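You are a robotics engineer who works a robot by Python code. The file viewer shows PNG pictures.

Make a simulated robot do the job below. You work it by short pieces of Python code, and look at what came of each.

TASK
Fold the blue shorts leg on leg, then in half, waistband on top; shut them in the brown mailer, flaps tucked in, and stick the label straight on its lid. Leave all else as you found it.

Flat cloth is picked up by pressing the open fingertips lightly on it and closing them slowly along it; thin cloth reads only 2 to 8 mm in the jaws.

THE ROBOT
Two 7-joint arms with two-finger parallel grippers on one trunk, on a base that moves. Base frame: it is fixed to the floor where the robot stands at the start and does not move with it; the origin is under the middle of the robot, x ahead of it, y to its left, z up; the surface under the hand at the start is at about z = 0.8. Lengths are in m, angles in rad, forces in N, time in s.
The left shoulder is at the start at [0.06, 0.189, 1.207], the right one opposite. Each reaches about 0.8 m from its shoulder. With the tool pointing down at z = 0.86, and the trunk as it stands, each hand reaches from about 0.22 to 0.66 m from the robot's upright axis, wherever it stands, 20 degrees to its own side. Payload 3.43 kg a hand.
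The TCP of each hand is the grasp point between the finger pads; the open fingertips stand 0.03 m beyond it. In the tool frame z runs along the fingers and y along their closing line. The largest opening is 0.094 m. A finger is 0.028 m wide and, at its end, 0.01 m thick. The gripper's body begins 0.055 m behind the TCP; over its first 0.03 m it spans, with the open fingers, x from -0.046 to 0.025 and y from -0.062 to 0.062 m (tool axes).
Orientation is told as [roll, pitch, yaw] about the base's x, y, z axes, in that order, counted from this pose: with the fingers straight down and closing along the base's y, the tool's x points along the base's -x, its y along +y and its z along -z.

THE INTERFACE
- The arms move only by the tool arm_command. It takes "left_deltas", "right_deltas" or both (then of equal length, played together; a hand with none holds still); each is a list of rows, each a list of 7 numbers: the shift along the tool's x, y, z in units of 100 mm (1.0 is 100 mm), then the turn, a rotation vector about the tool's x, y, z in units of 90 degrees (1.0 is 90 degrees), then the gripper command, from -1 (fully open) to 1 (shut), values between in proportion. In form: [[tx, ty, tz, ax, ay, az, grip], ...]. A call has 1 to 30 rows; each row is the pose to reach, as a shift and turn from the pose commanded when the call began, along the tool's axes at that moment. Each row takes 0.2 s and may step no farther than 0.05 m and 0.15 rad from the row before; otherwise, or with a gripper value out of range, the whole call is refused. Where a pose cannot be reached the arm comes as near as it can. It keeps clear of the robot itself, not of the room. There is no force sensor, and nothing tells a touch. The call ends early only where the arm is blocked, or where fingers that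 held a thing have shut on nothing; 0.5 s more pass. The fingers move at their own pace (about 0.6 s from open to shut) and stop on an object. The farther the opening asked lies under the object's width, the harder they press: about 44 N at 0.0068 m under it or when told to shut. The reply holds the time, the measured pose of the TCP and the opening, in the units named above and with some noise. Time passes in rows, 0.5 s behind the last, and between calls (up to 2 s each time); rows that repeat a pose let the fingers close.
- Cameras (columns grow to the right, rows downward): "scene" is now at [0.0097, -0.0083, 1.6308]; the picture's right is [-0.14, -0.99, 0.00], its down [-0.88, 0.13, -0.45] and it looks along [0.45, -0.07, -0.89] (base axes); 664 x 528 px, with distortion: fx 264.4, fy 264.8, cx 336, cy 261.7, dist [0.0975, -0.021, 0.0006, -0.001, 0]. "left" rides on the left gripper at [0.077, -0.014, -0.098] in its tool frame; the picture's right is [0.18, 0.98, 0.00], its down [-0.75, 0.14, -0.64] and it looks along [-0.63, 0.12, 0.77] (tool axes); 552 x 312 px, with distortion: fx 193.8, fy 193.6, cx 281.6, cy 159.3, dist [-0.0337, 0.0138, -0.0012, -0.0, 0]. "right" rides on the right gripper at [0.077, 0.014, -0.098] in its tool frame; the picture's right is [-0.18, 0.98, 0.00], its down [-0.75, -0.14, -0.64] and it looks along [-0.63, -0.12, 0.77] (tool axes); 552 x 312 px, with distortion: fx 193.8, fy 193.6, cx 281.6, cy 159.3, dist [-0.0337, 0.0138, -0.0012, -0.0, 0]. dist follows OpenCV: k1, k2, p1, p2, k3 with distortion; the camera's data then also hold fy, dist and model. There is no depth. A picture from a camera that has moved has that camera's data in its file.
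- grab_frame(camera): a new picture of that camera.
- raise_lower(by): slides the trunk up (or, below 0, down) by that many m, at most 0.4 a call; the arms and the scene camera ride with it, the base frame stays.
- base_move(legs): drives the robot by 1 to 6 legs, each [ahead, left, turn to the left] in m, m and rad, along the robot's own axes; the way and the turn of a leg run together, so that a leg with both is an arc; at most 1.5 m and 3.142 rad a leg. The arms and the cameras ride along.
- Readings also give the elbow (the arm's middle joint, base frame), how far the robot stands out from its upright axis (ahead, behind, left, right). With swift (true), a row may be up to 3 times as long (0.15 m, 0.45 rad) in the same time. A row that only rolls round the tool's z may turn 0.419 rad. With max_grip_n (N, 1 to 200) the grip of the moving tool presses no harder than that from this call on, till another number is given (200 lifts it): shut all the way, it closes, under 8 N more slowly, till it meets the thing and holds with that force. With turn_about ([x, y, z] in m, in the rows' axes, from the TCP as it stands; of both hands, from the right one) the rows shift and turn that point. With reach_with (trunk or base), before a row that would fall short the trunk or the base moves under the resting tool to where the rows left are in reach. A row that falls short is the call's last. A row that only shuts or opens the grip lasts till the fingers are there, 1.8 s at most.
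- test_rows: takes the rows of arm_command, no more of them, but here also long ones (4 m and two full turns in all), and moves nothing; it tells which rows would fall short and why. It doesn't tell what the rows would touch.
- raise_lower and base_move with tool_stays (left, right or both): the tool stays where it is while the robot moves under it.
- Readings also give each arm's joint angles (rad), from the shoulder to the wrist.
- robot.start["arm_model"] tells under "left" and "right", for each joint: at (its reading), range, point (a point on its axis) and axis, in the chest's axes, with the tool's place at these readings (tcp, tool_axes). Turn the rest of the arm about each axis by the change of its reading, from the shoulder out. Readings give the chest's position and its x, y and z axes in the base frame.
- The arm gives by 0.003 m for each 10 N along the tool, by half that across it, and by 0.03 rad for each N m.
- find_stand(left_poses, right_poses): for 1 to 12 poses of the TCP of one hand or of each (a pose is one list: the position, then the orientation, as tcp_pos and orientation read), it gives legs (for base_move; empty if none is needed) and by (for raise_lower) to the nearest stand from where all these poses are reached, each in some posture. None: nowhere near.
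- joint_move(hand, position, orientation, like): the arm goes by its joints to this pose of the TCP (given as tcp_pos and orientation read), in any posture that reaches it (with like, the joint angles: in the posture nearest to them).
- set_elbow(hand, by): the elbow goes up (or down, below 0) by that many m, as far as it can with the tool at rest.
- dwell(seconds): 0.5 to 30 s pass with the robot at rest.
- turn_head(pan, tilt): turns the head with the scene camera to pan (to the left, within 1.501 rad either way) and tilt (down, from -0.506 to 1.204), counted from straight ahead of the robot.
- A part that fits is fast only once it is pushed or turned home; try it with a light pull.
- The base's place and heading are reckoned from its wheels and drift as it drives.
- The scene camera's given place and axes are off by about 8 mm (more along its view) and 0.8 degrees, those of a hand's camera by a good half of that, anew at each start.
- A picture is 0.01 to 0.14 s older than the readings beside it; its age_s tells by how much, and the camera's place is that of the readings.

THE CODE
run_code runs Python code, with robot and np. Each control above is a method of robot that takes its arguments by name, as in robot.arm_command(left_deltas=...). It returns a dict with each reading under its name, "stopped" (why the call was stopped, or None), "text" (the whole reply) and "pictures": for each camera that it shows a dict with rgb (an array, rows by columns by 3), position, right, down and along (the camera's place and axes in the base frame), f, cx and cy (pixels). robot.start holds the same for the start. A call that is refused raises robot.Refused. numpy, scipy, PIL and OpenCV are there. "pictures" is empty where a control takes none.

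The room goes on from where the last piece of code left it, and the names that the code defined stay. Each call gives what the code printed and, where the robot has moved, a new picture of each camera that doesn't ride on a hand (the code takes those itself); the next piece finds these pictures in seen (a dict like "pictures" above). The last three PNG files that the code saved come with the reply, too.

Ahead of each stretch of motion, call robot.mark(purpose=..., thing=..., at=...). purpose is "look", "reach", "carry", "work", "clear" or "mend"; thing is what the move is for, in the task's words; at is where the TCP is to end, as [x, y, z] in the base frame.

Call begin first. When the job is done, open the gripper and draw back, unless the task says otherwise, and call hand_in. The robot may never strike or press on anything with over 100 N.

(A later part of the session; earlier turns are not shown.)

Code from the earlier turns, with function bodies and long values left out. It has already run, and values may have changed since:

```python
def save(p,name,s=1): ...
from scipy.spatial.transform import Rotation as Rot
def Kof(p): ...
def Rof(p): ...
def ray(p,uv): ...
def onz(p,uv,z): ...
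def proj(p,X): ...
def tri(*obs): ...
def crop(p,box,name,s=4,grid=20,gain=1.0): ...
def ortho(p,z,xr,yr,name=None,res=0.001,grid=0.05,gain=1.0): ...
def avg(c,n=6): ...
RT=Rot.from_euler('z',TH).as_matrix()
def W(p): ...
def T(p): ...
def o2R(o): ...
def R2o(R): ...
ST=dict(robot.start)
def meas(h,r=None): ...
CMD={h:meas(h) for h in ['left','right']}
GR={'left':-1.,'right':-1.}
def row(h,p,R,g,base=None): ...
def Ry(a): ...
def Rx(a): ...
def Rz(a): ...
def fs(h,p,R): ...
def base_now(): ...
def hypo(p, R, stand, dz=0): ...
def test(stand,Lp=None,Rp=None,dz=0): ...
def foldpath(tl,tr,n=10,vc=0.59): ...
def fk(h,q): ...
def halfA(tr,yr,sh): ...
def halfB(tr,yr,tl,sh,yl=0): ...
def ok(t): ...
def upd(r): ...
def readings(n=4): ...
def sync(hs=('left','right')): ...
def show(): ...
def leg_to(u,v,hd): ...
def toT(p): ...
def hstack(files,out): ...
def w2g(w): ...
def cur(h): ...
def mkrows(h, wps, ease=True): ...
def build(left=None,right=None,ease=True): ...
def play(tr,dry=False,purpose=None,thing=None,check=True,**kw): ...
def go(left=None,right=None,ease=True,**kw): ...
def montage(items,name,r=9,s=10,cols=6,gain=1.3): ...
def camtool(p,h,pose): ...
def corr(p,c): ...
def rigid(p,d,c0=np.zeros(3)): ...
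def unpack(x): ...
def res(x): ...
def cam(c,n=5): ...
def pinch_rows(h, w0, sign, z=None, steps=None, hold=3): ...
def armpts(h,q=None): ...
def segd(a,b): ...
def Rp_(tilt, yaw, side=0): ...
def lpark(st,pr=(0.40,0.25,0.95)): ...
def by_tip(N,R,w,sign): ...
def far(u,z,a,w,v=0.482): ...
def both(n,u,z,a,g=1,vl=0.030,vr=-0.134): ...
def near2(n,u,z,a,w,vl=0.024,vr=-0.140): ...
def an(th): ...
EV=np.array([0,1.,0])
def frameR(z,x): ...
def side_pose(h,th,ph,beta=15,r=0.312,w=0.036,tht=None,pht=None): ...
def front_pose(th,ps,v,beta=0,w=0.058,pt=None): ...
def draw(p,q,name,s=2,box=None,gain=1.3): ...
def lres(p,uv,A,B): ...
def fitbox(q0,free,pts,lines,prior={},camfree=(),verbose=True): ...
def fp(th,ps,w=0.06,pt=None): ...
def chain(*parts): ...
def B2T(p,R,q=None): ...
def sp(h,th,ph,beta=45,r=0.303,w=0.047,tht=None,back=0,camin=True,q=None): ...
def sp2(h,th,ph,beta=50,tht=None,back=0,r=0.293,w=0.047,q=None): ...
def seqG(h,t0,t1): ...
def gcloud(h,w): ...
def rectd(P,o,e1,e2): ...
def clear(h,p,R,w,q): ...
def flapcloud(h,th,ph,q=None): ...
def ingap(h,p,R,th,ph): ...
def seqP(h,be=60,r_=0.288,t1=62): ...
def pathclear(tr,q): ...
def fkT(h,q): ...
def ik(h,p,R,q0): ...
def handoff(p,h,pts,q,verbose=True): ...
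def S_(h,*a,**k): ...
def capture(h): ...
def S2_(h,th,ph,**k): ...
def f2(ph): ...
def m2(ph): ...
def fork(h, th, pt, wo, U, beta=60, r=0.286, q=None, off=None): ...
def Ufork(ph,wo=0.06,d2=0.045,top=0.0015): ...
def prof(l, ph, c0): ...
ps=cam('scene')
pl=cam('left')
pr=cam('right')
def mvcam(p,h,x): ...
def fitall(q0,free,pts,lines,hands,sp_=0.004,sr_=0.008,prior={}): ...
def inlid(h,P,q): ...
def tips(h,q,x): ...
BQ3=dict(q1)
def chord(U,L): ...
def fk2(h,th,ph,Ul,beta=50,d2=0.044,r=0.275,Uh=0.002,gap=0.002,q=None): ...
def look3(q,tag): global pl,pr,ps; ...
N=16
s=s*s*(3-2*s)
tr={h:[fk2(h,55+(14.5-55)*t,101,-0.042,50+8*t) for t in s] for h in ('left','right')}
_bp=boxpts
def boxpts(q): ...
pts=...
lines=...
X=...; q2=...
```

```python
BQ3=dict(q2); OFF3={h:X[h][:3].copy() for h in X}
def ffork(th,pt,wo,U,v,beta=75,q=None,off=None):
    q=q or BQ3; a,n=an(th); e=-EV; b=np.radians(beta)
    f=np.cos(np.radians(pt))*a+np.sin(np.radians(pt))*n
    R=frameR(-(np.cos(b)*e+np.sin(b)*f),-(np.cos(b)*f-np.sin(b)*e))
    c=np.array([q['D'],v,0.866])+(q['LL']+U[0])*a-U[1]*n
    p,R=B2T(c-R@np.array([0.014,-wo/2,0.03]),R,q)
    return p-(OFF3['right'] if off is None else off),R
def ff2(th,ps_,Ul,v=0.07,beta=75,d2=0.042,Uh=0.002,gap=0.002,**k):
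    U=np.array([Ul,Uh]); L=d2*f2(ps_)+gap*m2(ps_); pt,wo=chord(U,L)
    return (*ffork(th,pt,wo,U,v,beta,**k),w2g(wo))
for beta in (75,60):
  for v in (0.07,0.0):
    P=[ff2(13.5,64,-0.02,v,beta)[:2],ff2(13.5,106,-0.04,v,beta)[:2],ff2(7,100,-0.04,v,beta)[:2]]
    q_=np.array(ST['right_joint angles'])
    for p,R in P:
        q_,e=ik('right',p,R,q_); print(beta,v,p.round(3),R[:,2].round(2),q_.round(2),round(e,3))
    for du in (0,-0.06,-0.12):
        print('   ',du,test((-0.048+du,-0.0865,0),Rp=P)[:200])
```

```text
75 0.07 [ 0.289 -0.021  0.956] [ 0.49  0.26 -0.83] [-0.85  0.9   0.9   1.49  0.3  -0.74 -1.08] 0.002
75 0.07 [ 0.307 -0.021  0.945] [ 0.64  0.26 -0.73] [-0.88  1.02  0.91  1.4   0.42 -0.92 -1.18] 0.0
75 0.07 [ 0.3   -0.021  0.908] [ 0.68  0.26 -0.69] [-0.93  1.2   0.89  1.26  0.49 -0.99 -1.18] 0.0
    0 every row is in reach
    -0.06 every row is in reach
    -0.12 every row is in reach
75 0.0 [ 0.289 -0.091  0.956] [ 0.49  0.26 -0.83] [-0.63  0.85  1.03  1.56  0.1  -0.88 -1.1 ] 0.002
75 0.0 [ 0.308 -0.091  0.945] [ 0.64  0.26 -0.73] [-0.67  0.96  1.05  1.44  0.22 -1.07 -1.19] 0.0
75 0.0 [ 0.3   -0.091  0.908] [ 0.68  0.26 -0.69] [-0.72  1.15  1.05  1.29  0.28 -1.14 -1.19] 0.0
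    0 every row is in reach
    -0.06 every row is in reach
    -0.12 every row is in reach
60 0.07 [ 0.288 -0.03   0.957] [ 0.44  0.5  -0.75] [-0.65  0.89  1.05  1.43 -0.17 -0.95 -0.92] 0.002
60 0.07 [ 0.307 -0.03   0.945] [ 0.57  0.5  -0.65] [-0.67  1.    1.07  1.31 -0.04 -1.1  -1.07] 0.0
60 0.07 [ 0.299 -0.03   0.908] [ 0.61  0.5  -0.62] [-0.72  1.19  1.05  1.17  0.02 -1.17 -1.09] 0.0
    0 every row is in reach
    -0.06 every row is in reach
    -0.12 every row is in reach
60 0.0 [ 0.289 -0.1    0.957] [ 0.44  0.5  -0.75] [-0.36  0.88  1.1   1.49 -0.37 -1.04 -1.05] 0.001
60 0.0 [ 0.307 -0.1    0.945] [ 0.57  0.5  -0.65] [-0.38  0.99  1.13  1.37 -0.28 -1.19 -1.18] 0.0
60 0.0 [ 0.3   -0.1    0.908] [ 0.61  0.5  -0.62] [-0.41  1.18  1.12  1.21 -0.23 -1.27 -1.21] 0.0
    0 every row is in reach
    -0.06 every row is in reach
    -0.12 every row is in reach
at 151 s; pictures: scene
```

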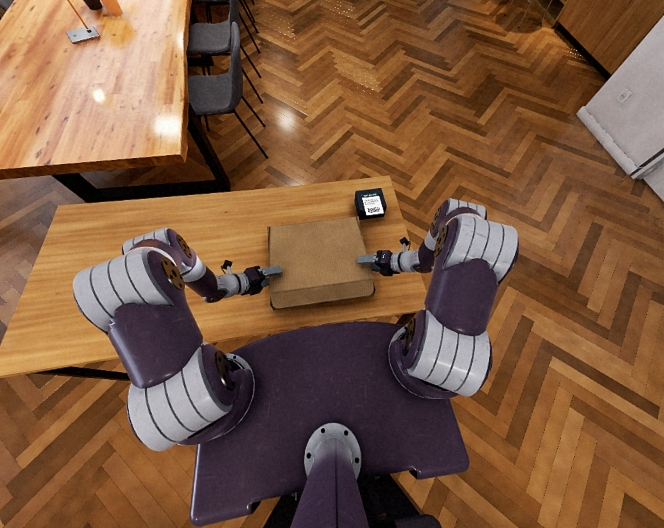

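```python
def lsteady(dz,lin,th=13.7,pt=-24,r=0.266,Uh=0.002):
    t=np.radians(th); m=m2(pt); hout=(-0.001+dz-r*np.sin(t))/np.cos(t)
    L=np.array([lin,hout+0.01*m[1]]); wo=(Uh-L[1])/m[1]; U=L+wo*m
    return (*fork('left',th,pt,wo,U,58,r,BQ3,OFF3),w2g(wo))
pL,RL=cur('left');pR,RR=cur('right')
outL=Rz(BQ3['yaw'])@EV
BE=68;VF=0.06
pf,Rf,gf=ff2(13.7,64.5,-0.021,VF,BE)
def slerp(A,B,t): return A@Rot.from_rotvec(t*Rot.from_matrix(A.T@B).as_rotvec()).as_matrix()
print('rot',np.degrees(Rot.from_matrix(RR.T@Rf).magnitude()),pf,(1-gf)*0.047,lsteady(0.003,0.006)[0],(1-lsteady(0.003,0.006)[2])*.047)
Lk=[(2,pL+outL*0.003,RL,GR['left']),(3,pL+outL*0.011,RL,GR['left']),(7,*lsteady(0.003,0.0065))]
Rk=[(2,pR,RR,GR['right']),(3,pR-outL*0.009+[0,0,0.001],RR,GR['right']),(4,pR+[-0.02,-0.012,0.06],slerp(RR,Rf,0.15),gf),(5,np.array([0.30,-0.19,1.02]),slerp(RR,Rf,0.6),gf),(5,pf-0.035*Rf[:,2]+[0,-0.015,0],Rf,gf),(3,pf-0.010*Rf[:,2],Rf,gf)]
tr=build(Lk,Rk); play(tr,dry=True)
qq=dict(BQ3,th=13.9,phL=90,phR=90,ps=64.5)
print(pathclear({'right':tr['right'][6:]},qq))
for k,(p,R,g) in enumerate(tr['right']):
    print(k,p.round(3),clear('right',p+OFF3['right'],R,(1-g)*.047,qq)) if k%2 else None
q_=np.array(ST['right_joint angles'])
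for p,R,g in tr['right']: q_,e=ik('right',p,R,q_)
print(armpts('right',q_).round(3)); print(armpts('left').round(3))
print(onz(ps,(370,323),1.30),onz(ps,(300,326),1.30),ST['chest position'])
```

```text
rot 59.94263760088069 [ 0.2895 -0.0352  0.9579] 0.05653697000769967 [0.3841 0.0991 0.9216] 0.060916276474853544
left rows 22 max step 0.003 ang 0.052
right rows 22 max step 0.032 ang 0.111
every row is in reach
{'right': {'frontflap': 8, 'lid': 5, 'front': 66, 'lw': 132, 'rw': 44, 'table': 114, 'side': 6}}
1 [ 0.384 -0.286  0.932] {'frontflap': 35, 'lid': 5, 'front': 70, 'lw': 344, 'rw': 19, 'table': 88}
3 [ 0.384 -0.292  0.932] {'frontflap': 40, 'lid': 6, 'front': 72, 'lw': 350, 'rw': 18, 'table': 88}
5 [ 0.382 -0.296  0.941] {'frontflap': 47, 'lid': 14, 'front': 74, 'lw': 356, 'rw': 27, 'table': 97}
7 [ 0.371 -0.298  0.978] {'frontflap': 51, 'lid': 10, 'front': 87, 'lw': 369, 'rw': 65, 'table': 135}
9 [ 0.354 -0.291  1.   ] {'frontflap': 31, 'lid': 13, 'front': 96, 'lw': 371, 'rw': 88, 'table': 157}
11 [ 0.325 -0.245  1.014] {'frontflap': 20, 'lid': 20, 'front': 103, 'lw': 339, 'rw': 107, 'table': 171}
13 [ 0.3  -0.19  1.02] {'frontflap': 28, 'lid': 28, 'front': 106, 'lw': 296, 'rw': 142, 'table': 176}
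15 [ 0.285 -0.134  1.011] {'frontflap': 35, 'lid': 35, 'front': 102, 'lw': 241, 'rw': 176, 'table': 168}
17 [ 0.275 -0.08   0.994] {'frontflap': 34, 'lid': 34, 'front': 92, 'lw': 186, 'rw': 187, 'table': 152}
19 [ 0.276 -0.052  0.978] {'frontflap': 18, 'lid': 18, 'front': 77, 'lw': 153, 'rw': 191, 'table': 136}
21 [ 0.285 -0.039  0.966] {'frontflap': 11, 'lid': 8, 'front': 63, 'lw': 135, 'rw': 188, 'table': 124}
[[ 0.015 -0.273  1.271]
 [ 0.015 -0.274  1.371]
 [ 0.096 -0.201  1.487]
 [ 0.2   -0.108  1.403]
 [ 0.214 -0.095  1.312]
 [ 0.19  -0.116  1.131]
 [ 0.223 -0.09   1.074]
 [ 0.285 -0.039  0.966]]
[[0.014 0.104 1.272]
 [0.014 0.104 1.372]
 [0.148 0.154 1.441]
 [0.265 0.197 1.337]
 [0.3   0.21  1.252]
 [0.307 0.213 1.068]
 [0.334 0.167 1.023]
 [0.387 0.079 0.936]]
[ 0.0858 -0.1797  1.3   ] [ 0.0989 -0.0498  1.3   ] [-0.0706, -0.0627, 1.3709]
at 151 s; pictures: scene
```

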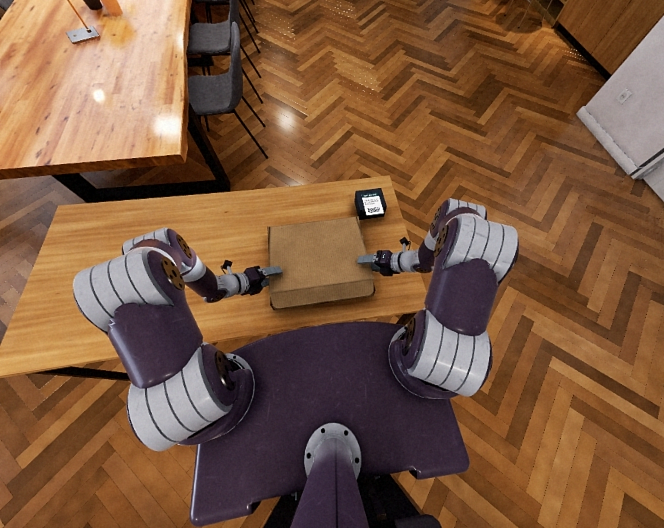

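```python
BE=64;VF=0.055
pf,Rf,gf=ff2(13.7,64.5,-0.021,VF,BE)
Rk=[(2,pR,RR,GR['right']),(3,pR-outL*0.009+[0,0,0.001],RR,GR['right']),(4,pR+[-0.02,-0.016,0.064],slerp(RR,Rf,0.15),gf),(5,np.array([0.30,-0.195,1.02]),slerp(RR,Rf,0.6),gf),(5,pf-0.035*Rf[:,2]+[0,-0.012,0],Rf,gf),(3,pf-0.010*Rf[:,2],Rf,gf)]
r=go(right=Rk,left=Lk,purpose='reach',thing='front flap of the brown mailer'); show()
look3(dict(BQ3,th=13.7,phL=87,phR=87),'12')
```

```text
left T [0.3841 0.1003 0.9216] rpy [  62.7    0.4 -150.9] w 0.0601 err mm [-0.   0.7 -0. ] deg [-0.1  0.1 -0.1] q [ 0.5   1.38  0.8   0.9  -1.59 -1.09 -1.51]
right T [ 0.2836 -0.047   0.9655] rpy [-32.7 -22.5 104.1] w 0.056 err mm [-1.4 -0.1 -0.2] deg [ 0.2 -0.   0.2] q [-0.64  0.78  1.14  1.44 -0.11 -0.91 -0.96]
stand [-0.0481 -0.0865] -0.1 chest z 1.3721 t 156.5 stopped None
at 156 s; pictures: scene, a.png, b.png, c.png
```

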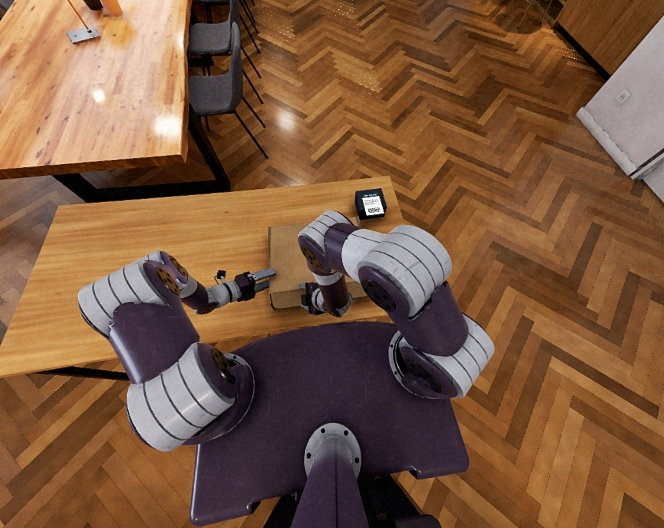

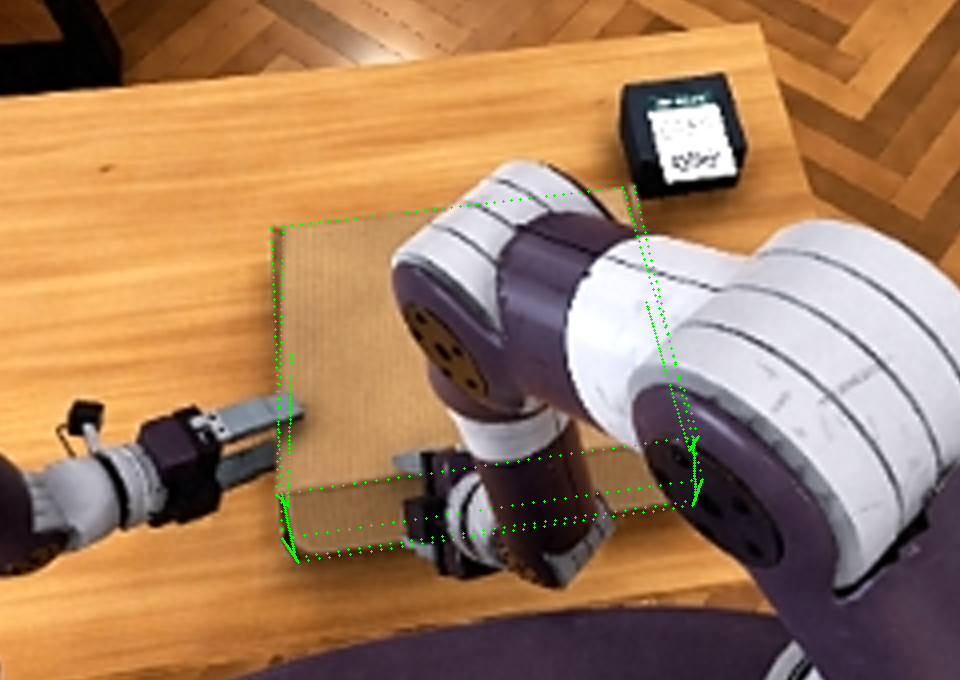

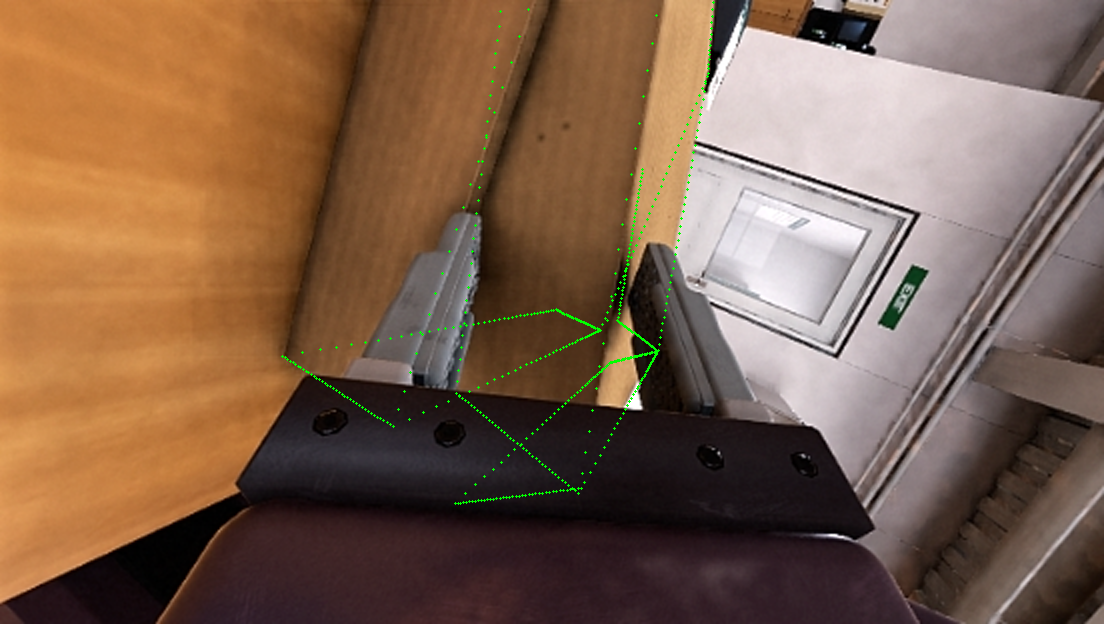

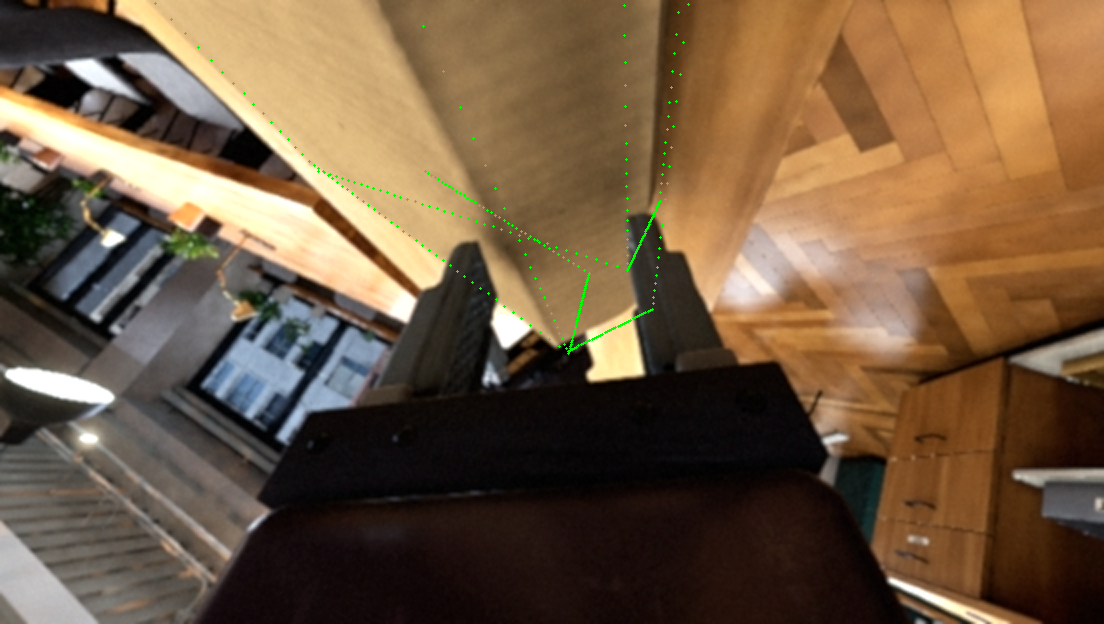

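```python
crop(ps,(255,180,395,320),'a.png',s=7,grid=10,gain=1.2)
crop(pl,(120,0,400,220),'b.png',s=4,grid=20,gain=1.5)
crop(pr,(50,0,450,220),'c.png',s=3,grid=20,gain=1.2)
```

```text
at 156 s; pictures: a.png, b.png, c.png
```

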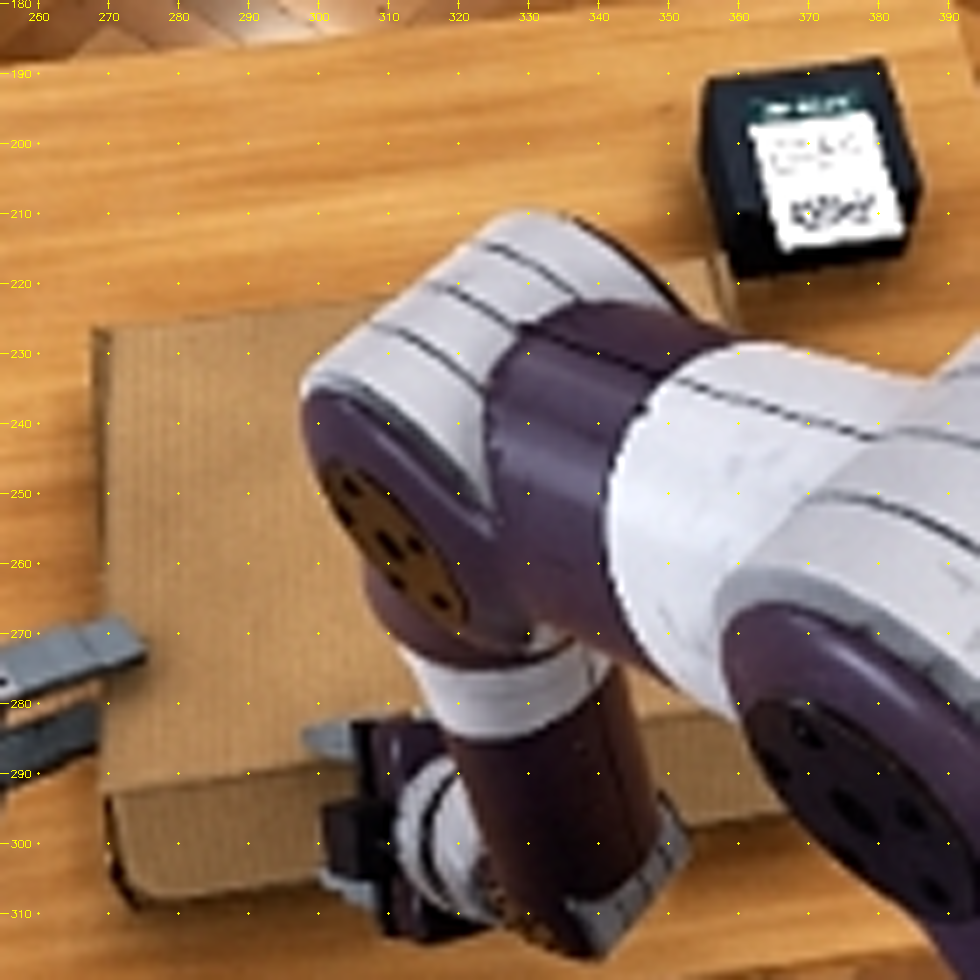

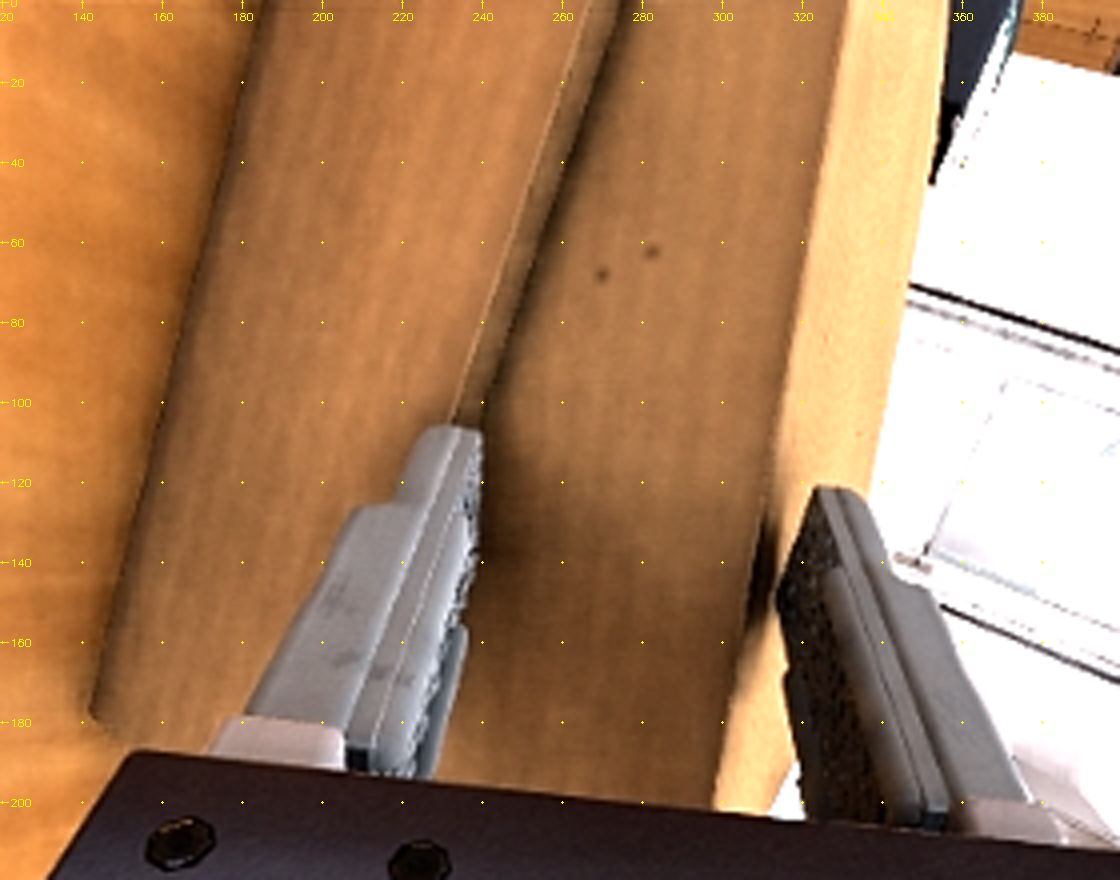

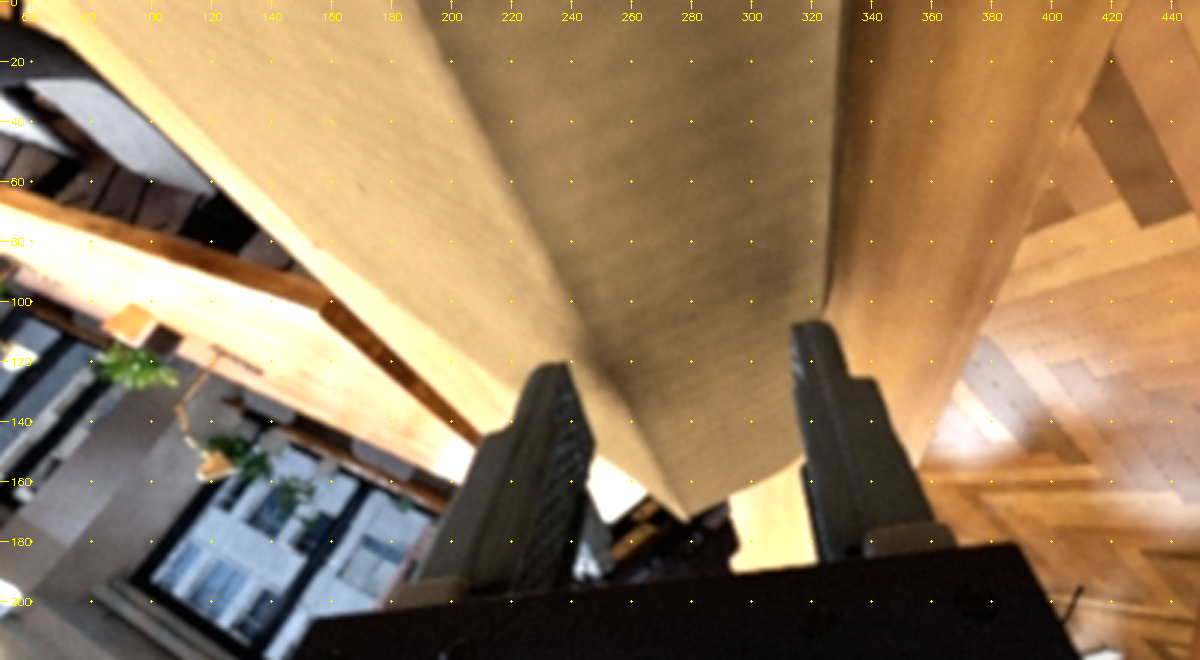

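```python
pts=[('FLbot','s12',(273.6,309.4)),('BLtop','s12',(267.3,226.3)),('BRtop','s12',(358.3,215.9)),('hL','s12',(270.1,226.3)),('hR','s12',(355.4,216.2)),('cL','s12',(268.3,293.3)),
 ('FLbot','l12',(142,177)),('hR','l12',(352.5,45)),('hL','r12',(158,86)),('cL','r12',(278,173))]
lines=[('hL','cL','l12',[(331,3),(321,65),(311,125),(298.5,198)]),
 ('FLtop','BLtop','l12',[(266.5,3),(250,52),(234,100)]),('FLin','BLin','l12',[(275,3),(259,50),(243,98)]),('FLbot','BLbot','l12',[(184,8),(168,75),(154,130)]),
 ('hR','cR','l12',[(346,72),(337.5,120)]),('hL','hR','r12',[(80,3),(120,46)]),('hL','cL','r12',[(185,108),(260,161)]),
 ('lidFL','lidFR','r12',[(189,3),(216,57),(243,107),(262,142)]),('ftL','ftR','r12',[(329,5),(327,50),(324.5,90)]),('lidFL','ftL','r12',[(295,164),(313,155)]),
 ('ftL','ftR','s12',[(282,307.6),(362,296.0)]),('lidFL','lidFR','s12',[(282,291.3),(352,281.3)])]
q2,X=fitall(dict(BQ3,th=13.7,phL=87,phR=87),['u0','v0','yaw','th','ps'],pts,lines,{'l12':'left','r12':'right'},sp_=0.005)
print('left',np.round(tips('left',q2,X['left']),4))
def inbox(P,q): return Rz(q['yaw']).T@(P-np.array([q['u0'],q['v0'],0]))
def true(h):
    p,R=meas(h); return T(p)+X[h][:3],Rot.from_rotvec(X[h][3:]).as_matrix()@RT.T@R,ST[h+'_gripper_width']
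p,R,w=true('left'); print('left outer edge',[inbox(p+R@np.array([x,-w/2-0.01,0.03]),q2).round(4) for x in (-0.014,0.014)],q2['W']/2)
def ftips(q):
    p,R,w=true('right'); a,n=an(q['th']); o=[]
    for k in (-1,1):
        d=inbox(p+R@np.array([0.014,k*w/2,0.03]),q)-[q['D'],0,0.866]; o.append([d@a-q['LL'],-d@n,d[1]])
    return np.round(o,4)
print(ftips(q2))
draw(mvcam(pl,'left',X['left']),q2,'b.png',s=2,gain=1.1);draw(mvcam(pr,'right',X['right']),q2,'c.png',s=2,gain=1.1)
```

```text
{'u0': 0.3098, 'v0': -0.1006, 'yaw': 0.1182, 'th': 13.9336, 'ps': 59.025} cost 63.6
[ 0.2  0.5 -0.   0.  -0.4  0.1  0.4 -0.4 -0.3  0.2 -0.1 -0.9 -1.5  0.2
 -0.9 -7.2 -3.6 -5.5  1.5  1.2 -0.6 -0.6 -0.2  0.5 -1.4 -1.  -0.3 -0.2
  0.5  1.6 -2.8 -0.5  0.5  0.5  0.8  1.8  0.1  3.9  1.4  0.3 -1.3 -0.8
 -0.2  1.3  1.4  0.5 -3.  -5.5 -0.6 -1.1  0.8  0. ]
left true-told mm [ 3.   8.3 -3.6] [ 0.35 -0.09  1.29]
right true-told mm [ -1.4 -10.7   4.3] [-0.38 -0.14 -0.61]
left [[ 0.2662 -0.0154  0.0005]
 [ 0.2665  0.0089 -0.0545]]
left outer edge [array([0.0701, 0.1952, 0.8684]), array([0.0943, 0.2094, 0.8687])] 0.1949520234987295
[[-0.0018  0.0069  0.0433]
 [ 0.0384 -0.032   0.0434]]
at 156 s; pictures: b.png, c.png
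```

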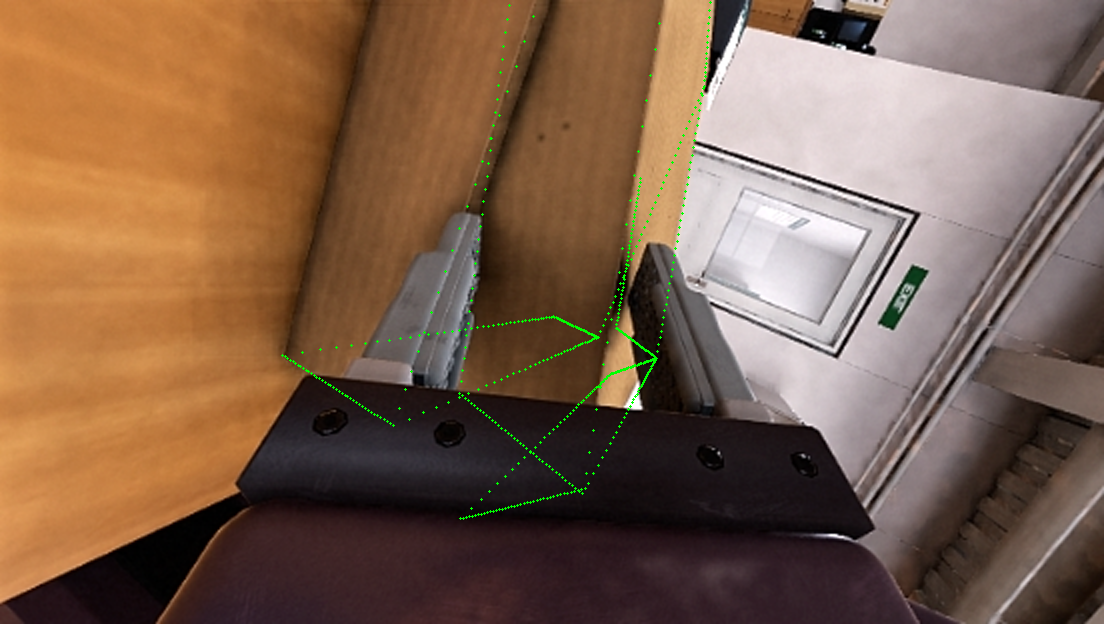

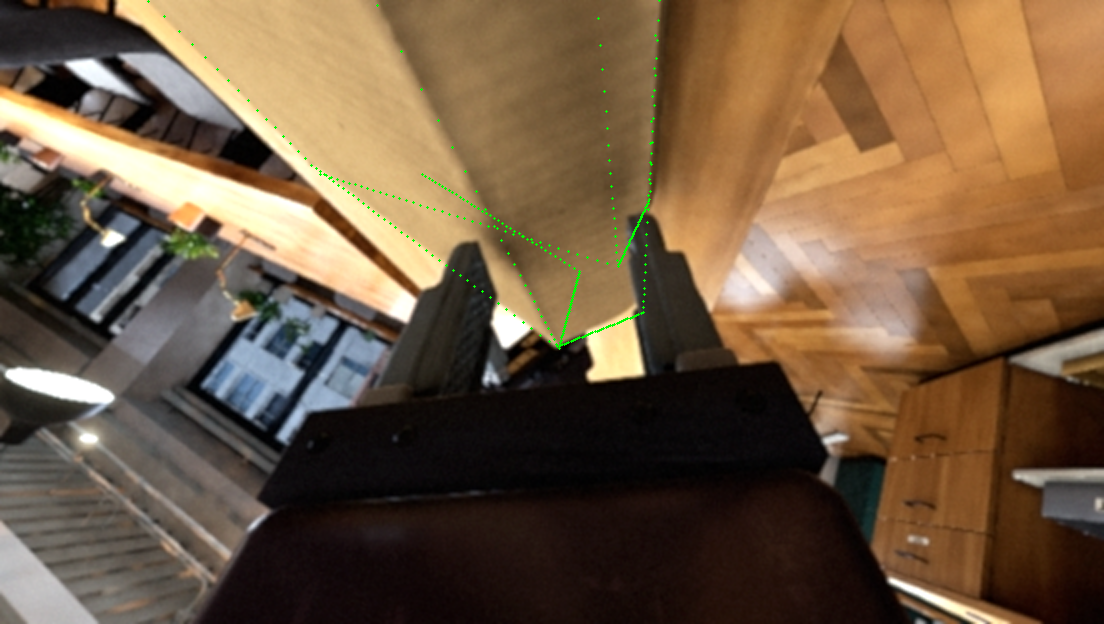

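```python
BQ3=dict(q2); OFF3={h:X[h][:3].copy() for h in X}; OFF3['right']+=[-0.0007,0,0.001]
VF=0.045
r=go(left=[(3,*lsteady(0.002,0.005,13.8)),(4,*lsteady(-0.0045,0.0045,13.5))],right=[(4,*ff2(13.8,58,-0.024,VF,BE,0.037,Uh=0.005,gap=0.004)),(3,*ff2(13.5,62,-0.028,VF,BE,0.037,Uh=0.003))],purpose='work',thing='brown mailer, steadied for the front flap'); show()
look3(dict(BQ3,th=13.5,ps=62),'13')
for _ in range(3):
    m=readings(); print({h:(T(m[h][0]-CMD[h][0])*1000).round(1) for h in m})
```

```text
left T [0.384  0.098  0.9225] rpy [  63.     0.7 -150.8] w 0.0665 err mm [-0.3  3.8  5.2] deg [-0.4 -0.1  0.1] q [ 0.49  1.38  0.8   0.9  -1.58 -1.1  -1.51]
right T [ 0.3056 -0.0457  0.9575] rpy [-25.1 -24.  101.1] w 0.0592 err mm [-3.5 -0.3  0.9] deg [0.2 0.  0.3] q [-0.55  0.83  1.04  1.4  -0.31 -0.72 -0.83]
stand [-0.0481 -0.0865] -0.1 chest z 1.3721 t 158.0 stopped None
{'left': array([-0.3,  3.8,  5.2]), 'right': array([-3.5, -0.3,  0.9])}
{'left': array([-0.3,  3.8,  5.2]), 'right': array([-3.5, -0.3,  0.9])}
{'left': array([-0.3,  3.8,  5.2]), 'right': array([-3.5, -0.3,  0.9])}
at 158 s; pictures: scene, a.png, b.png, c.png
```

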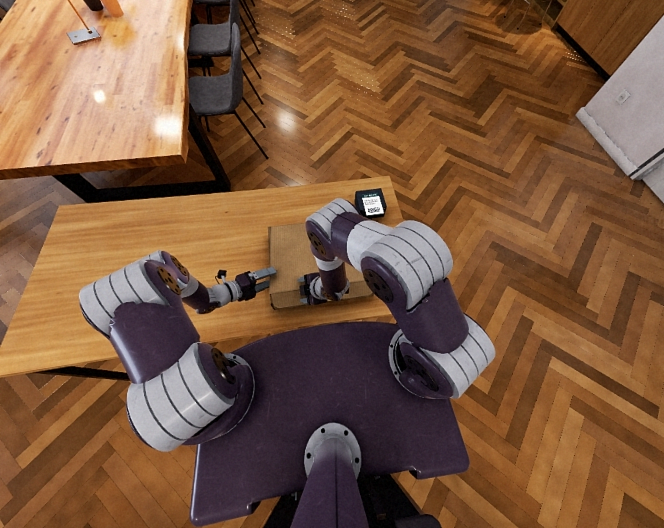

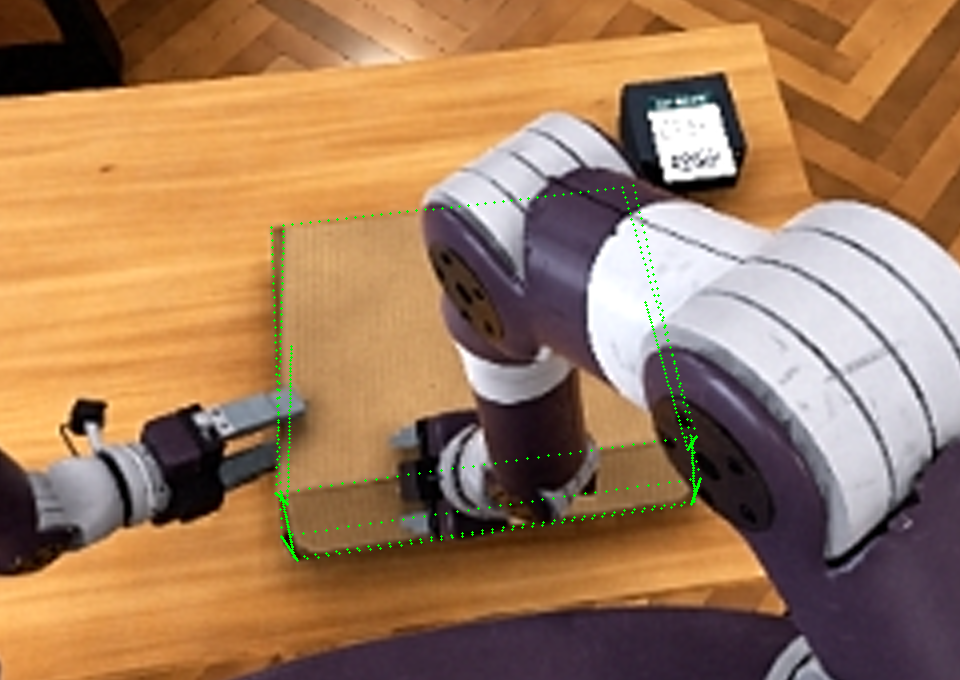

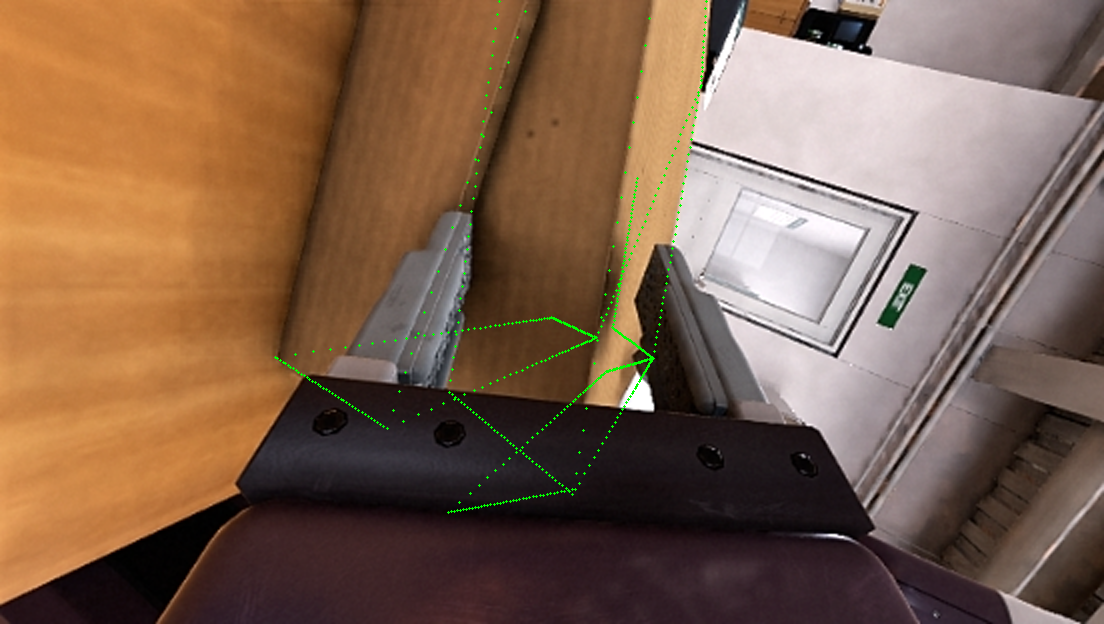

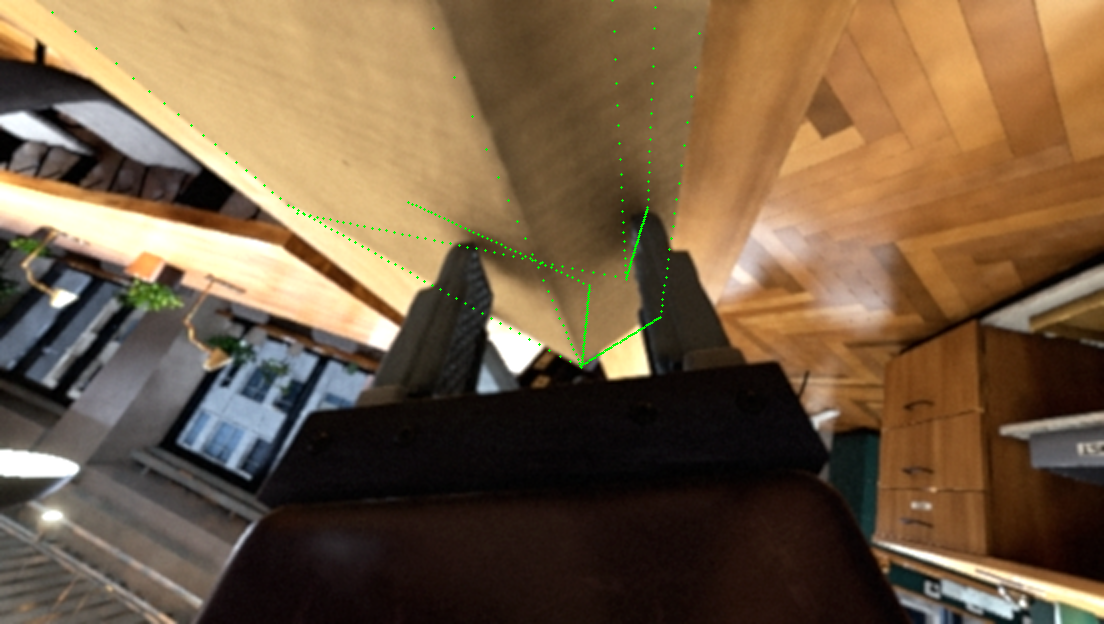

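```python
N=10;i=np.arange(1,N+1); s=i/N; s=s*s*(3-2*s)
pl_,Rl_=cur('left')
tr={'right':[ff2(13.5-0.5*t,62+(110-62)*t,-0.028-0.012*t,VF,BE+6*t,0.037,Uh=0.003) for t in s],'left':[(pl_+np.array([0,0.002,0.0018])*min(1,2*t),Rl_,GR['left']) for t in s]}
p,R,g=tr['right'][-1]; w=(1-g)*.047; qq=dict(BQ3,th=13,ps=110,phL=87,phR=87)
G=gcloud('right',w); Gc=G[G[:,2]<-0.056]; o=boxpts(qq); Pc=p+OFF3['right']+Gc@R.T
cl=rectd(Pc,o['hL'],o['hR']-o['hL'],o['cL']-o['hL']); print('body/camera to lid',cl,'w',w,R[:,2])
if cl>0.012:
    r=play(tr,purpose='work',thing='front flap of the brown mailer'); show(); look3(qq,'14')
```

```text
body/camera to lid 0.051468359646939285 w 0.04829790056116462 [ 0.6004  0.3433 -0.7223]
left T [0.3841 0.0989 0.9229] rpy [  63.1    0.7 -150.8] w 0.0668 err mm [-0.2  2.7  3.8] deg [-0.4 -0.1  0.1] q [ 0.49  1.38  0.8   0.9  -1.58 -1.1  -1.51]
right T [ 0.3155 -0.0431  0.9434] rpy [-41.  -15.  103.2] w 0.0477 err mm [-4.8 -1.1  1.4] deg [-0.2  0.5  0.1] q [-0.72  0.93  1.11  1.28  0.17 -0.93 -1.14]
stand [-0.0481 -0.0865] -0.1 chest z 1.372 t 160.5 stopped None
at 161 s; pictures: scene, a.png, b.png, c.png
```

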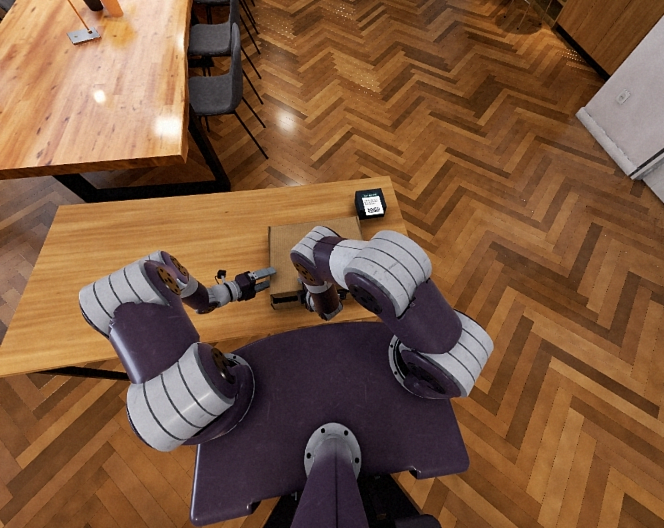

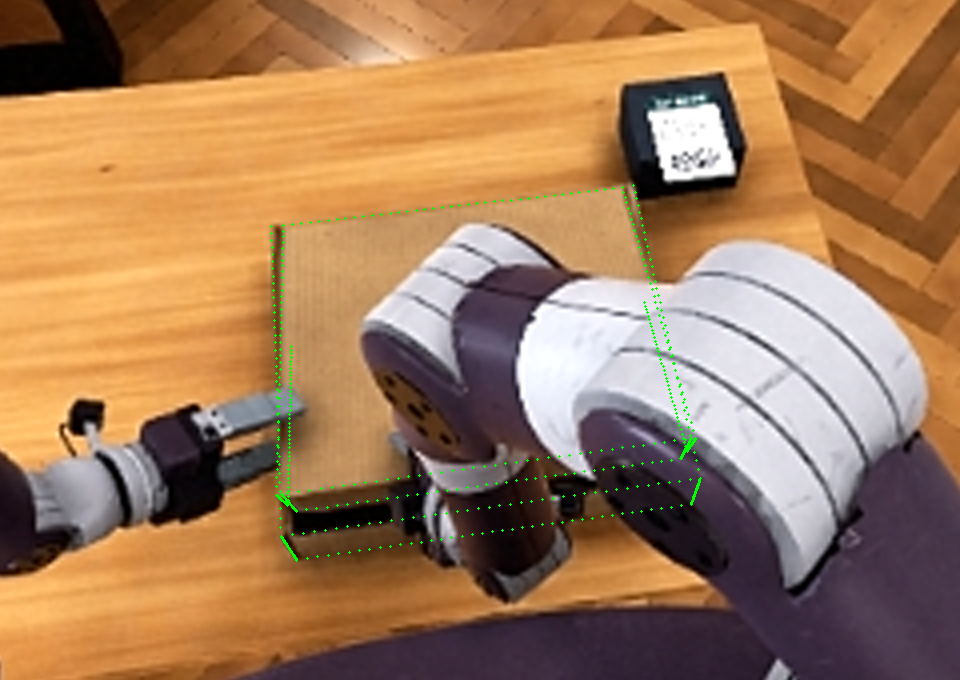

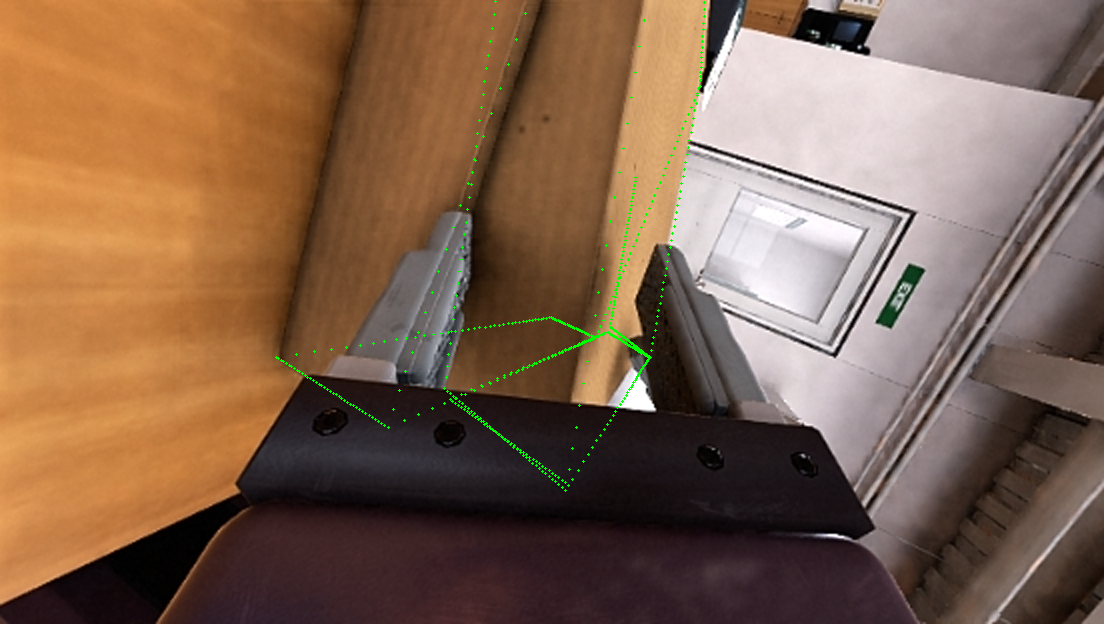

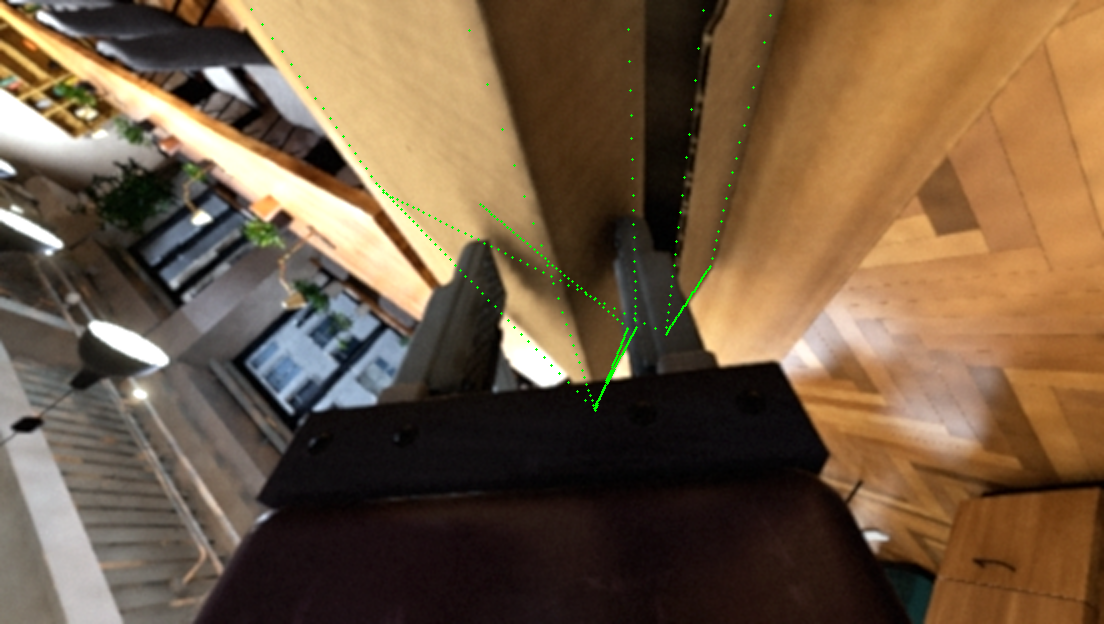

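```python
crop(ps,(260,275,320,315),'a.png',s=16,grid=10,gain=1.5)
crop(pr,(200,0,400,200),'c.png',s=5,grid=20,gain=1.8)
```

```text
at 161 s; pictures: a.png, c.png
```

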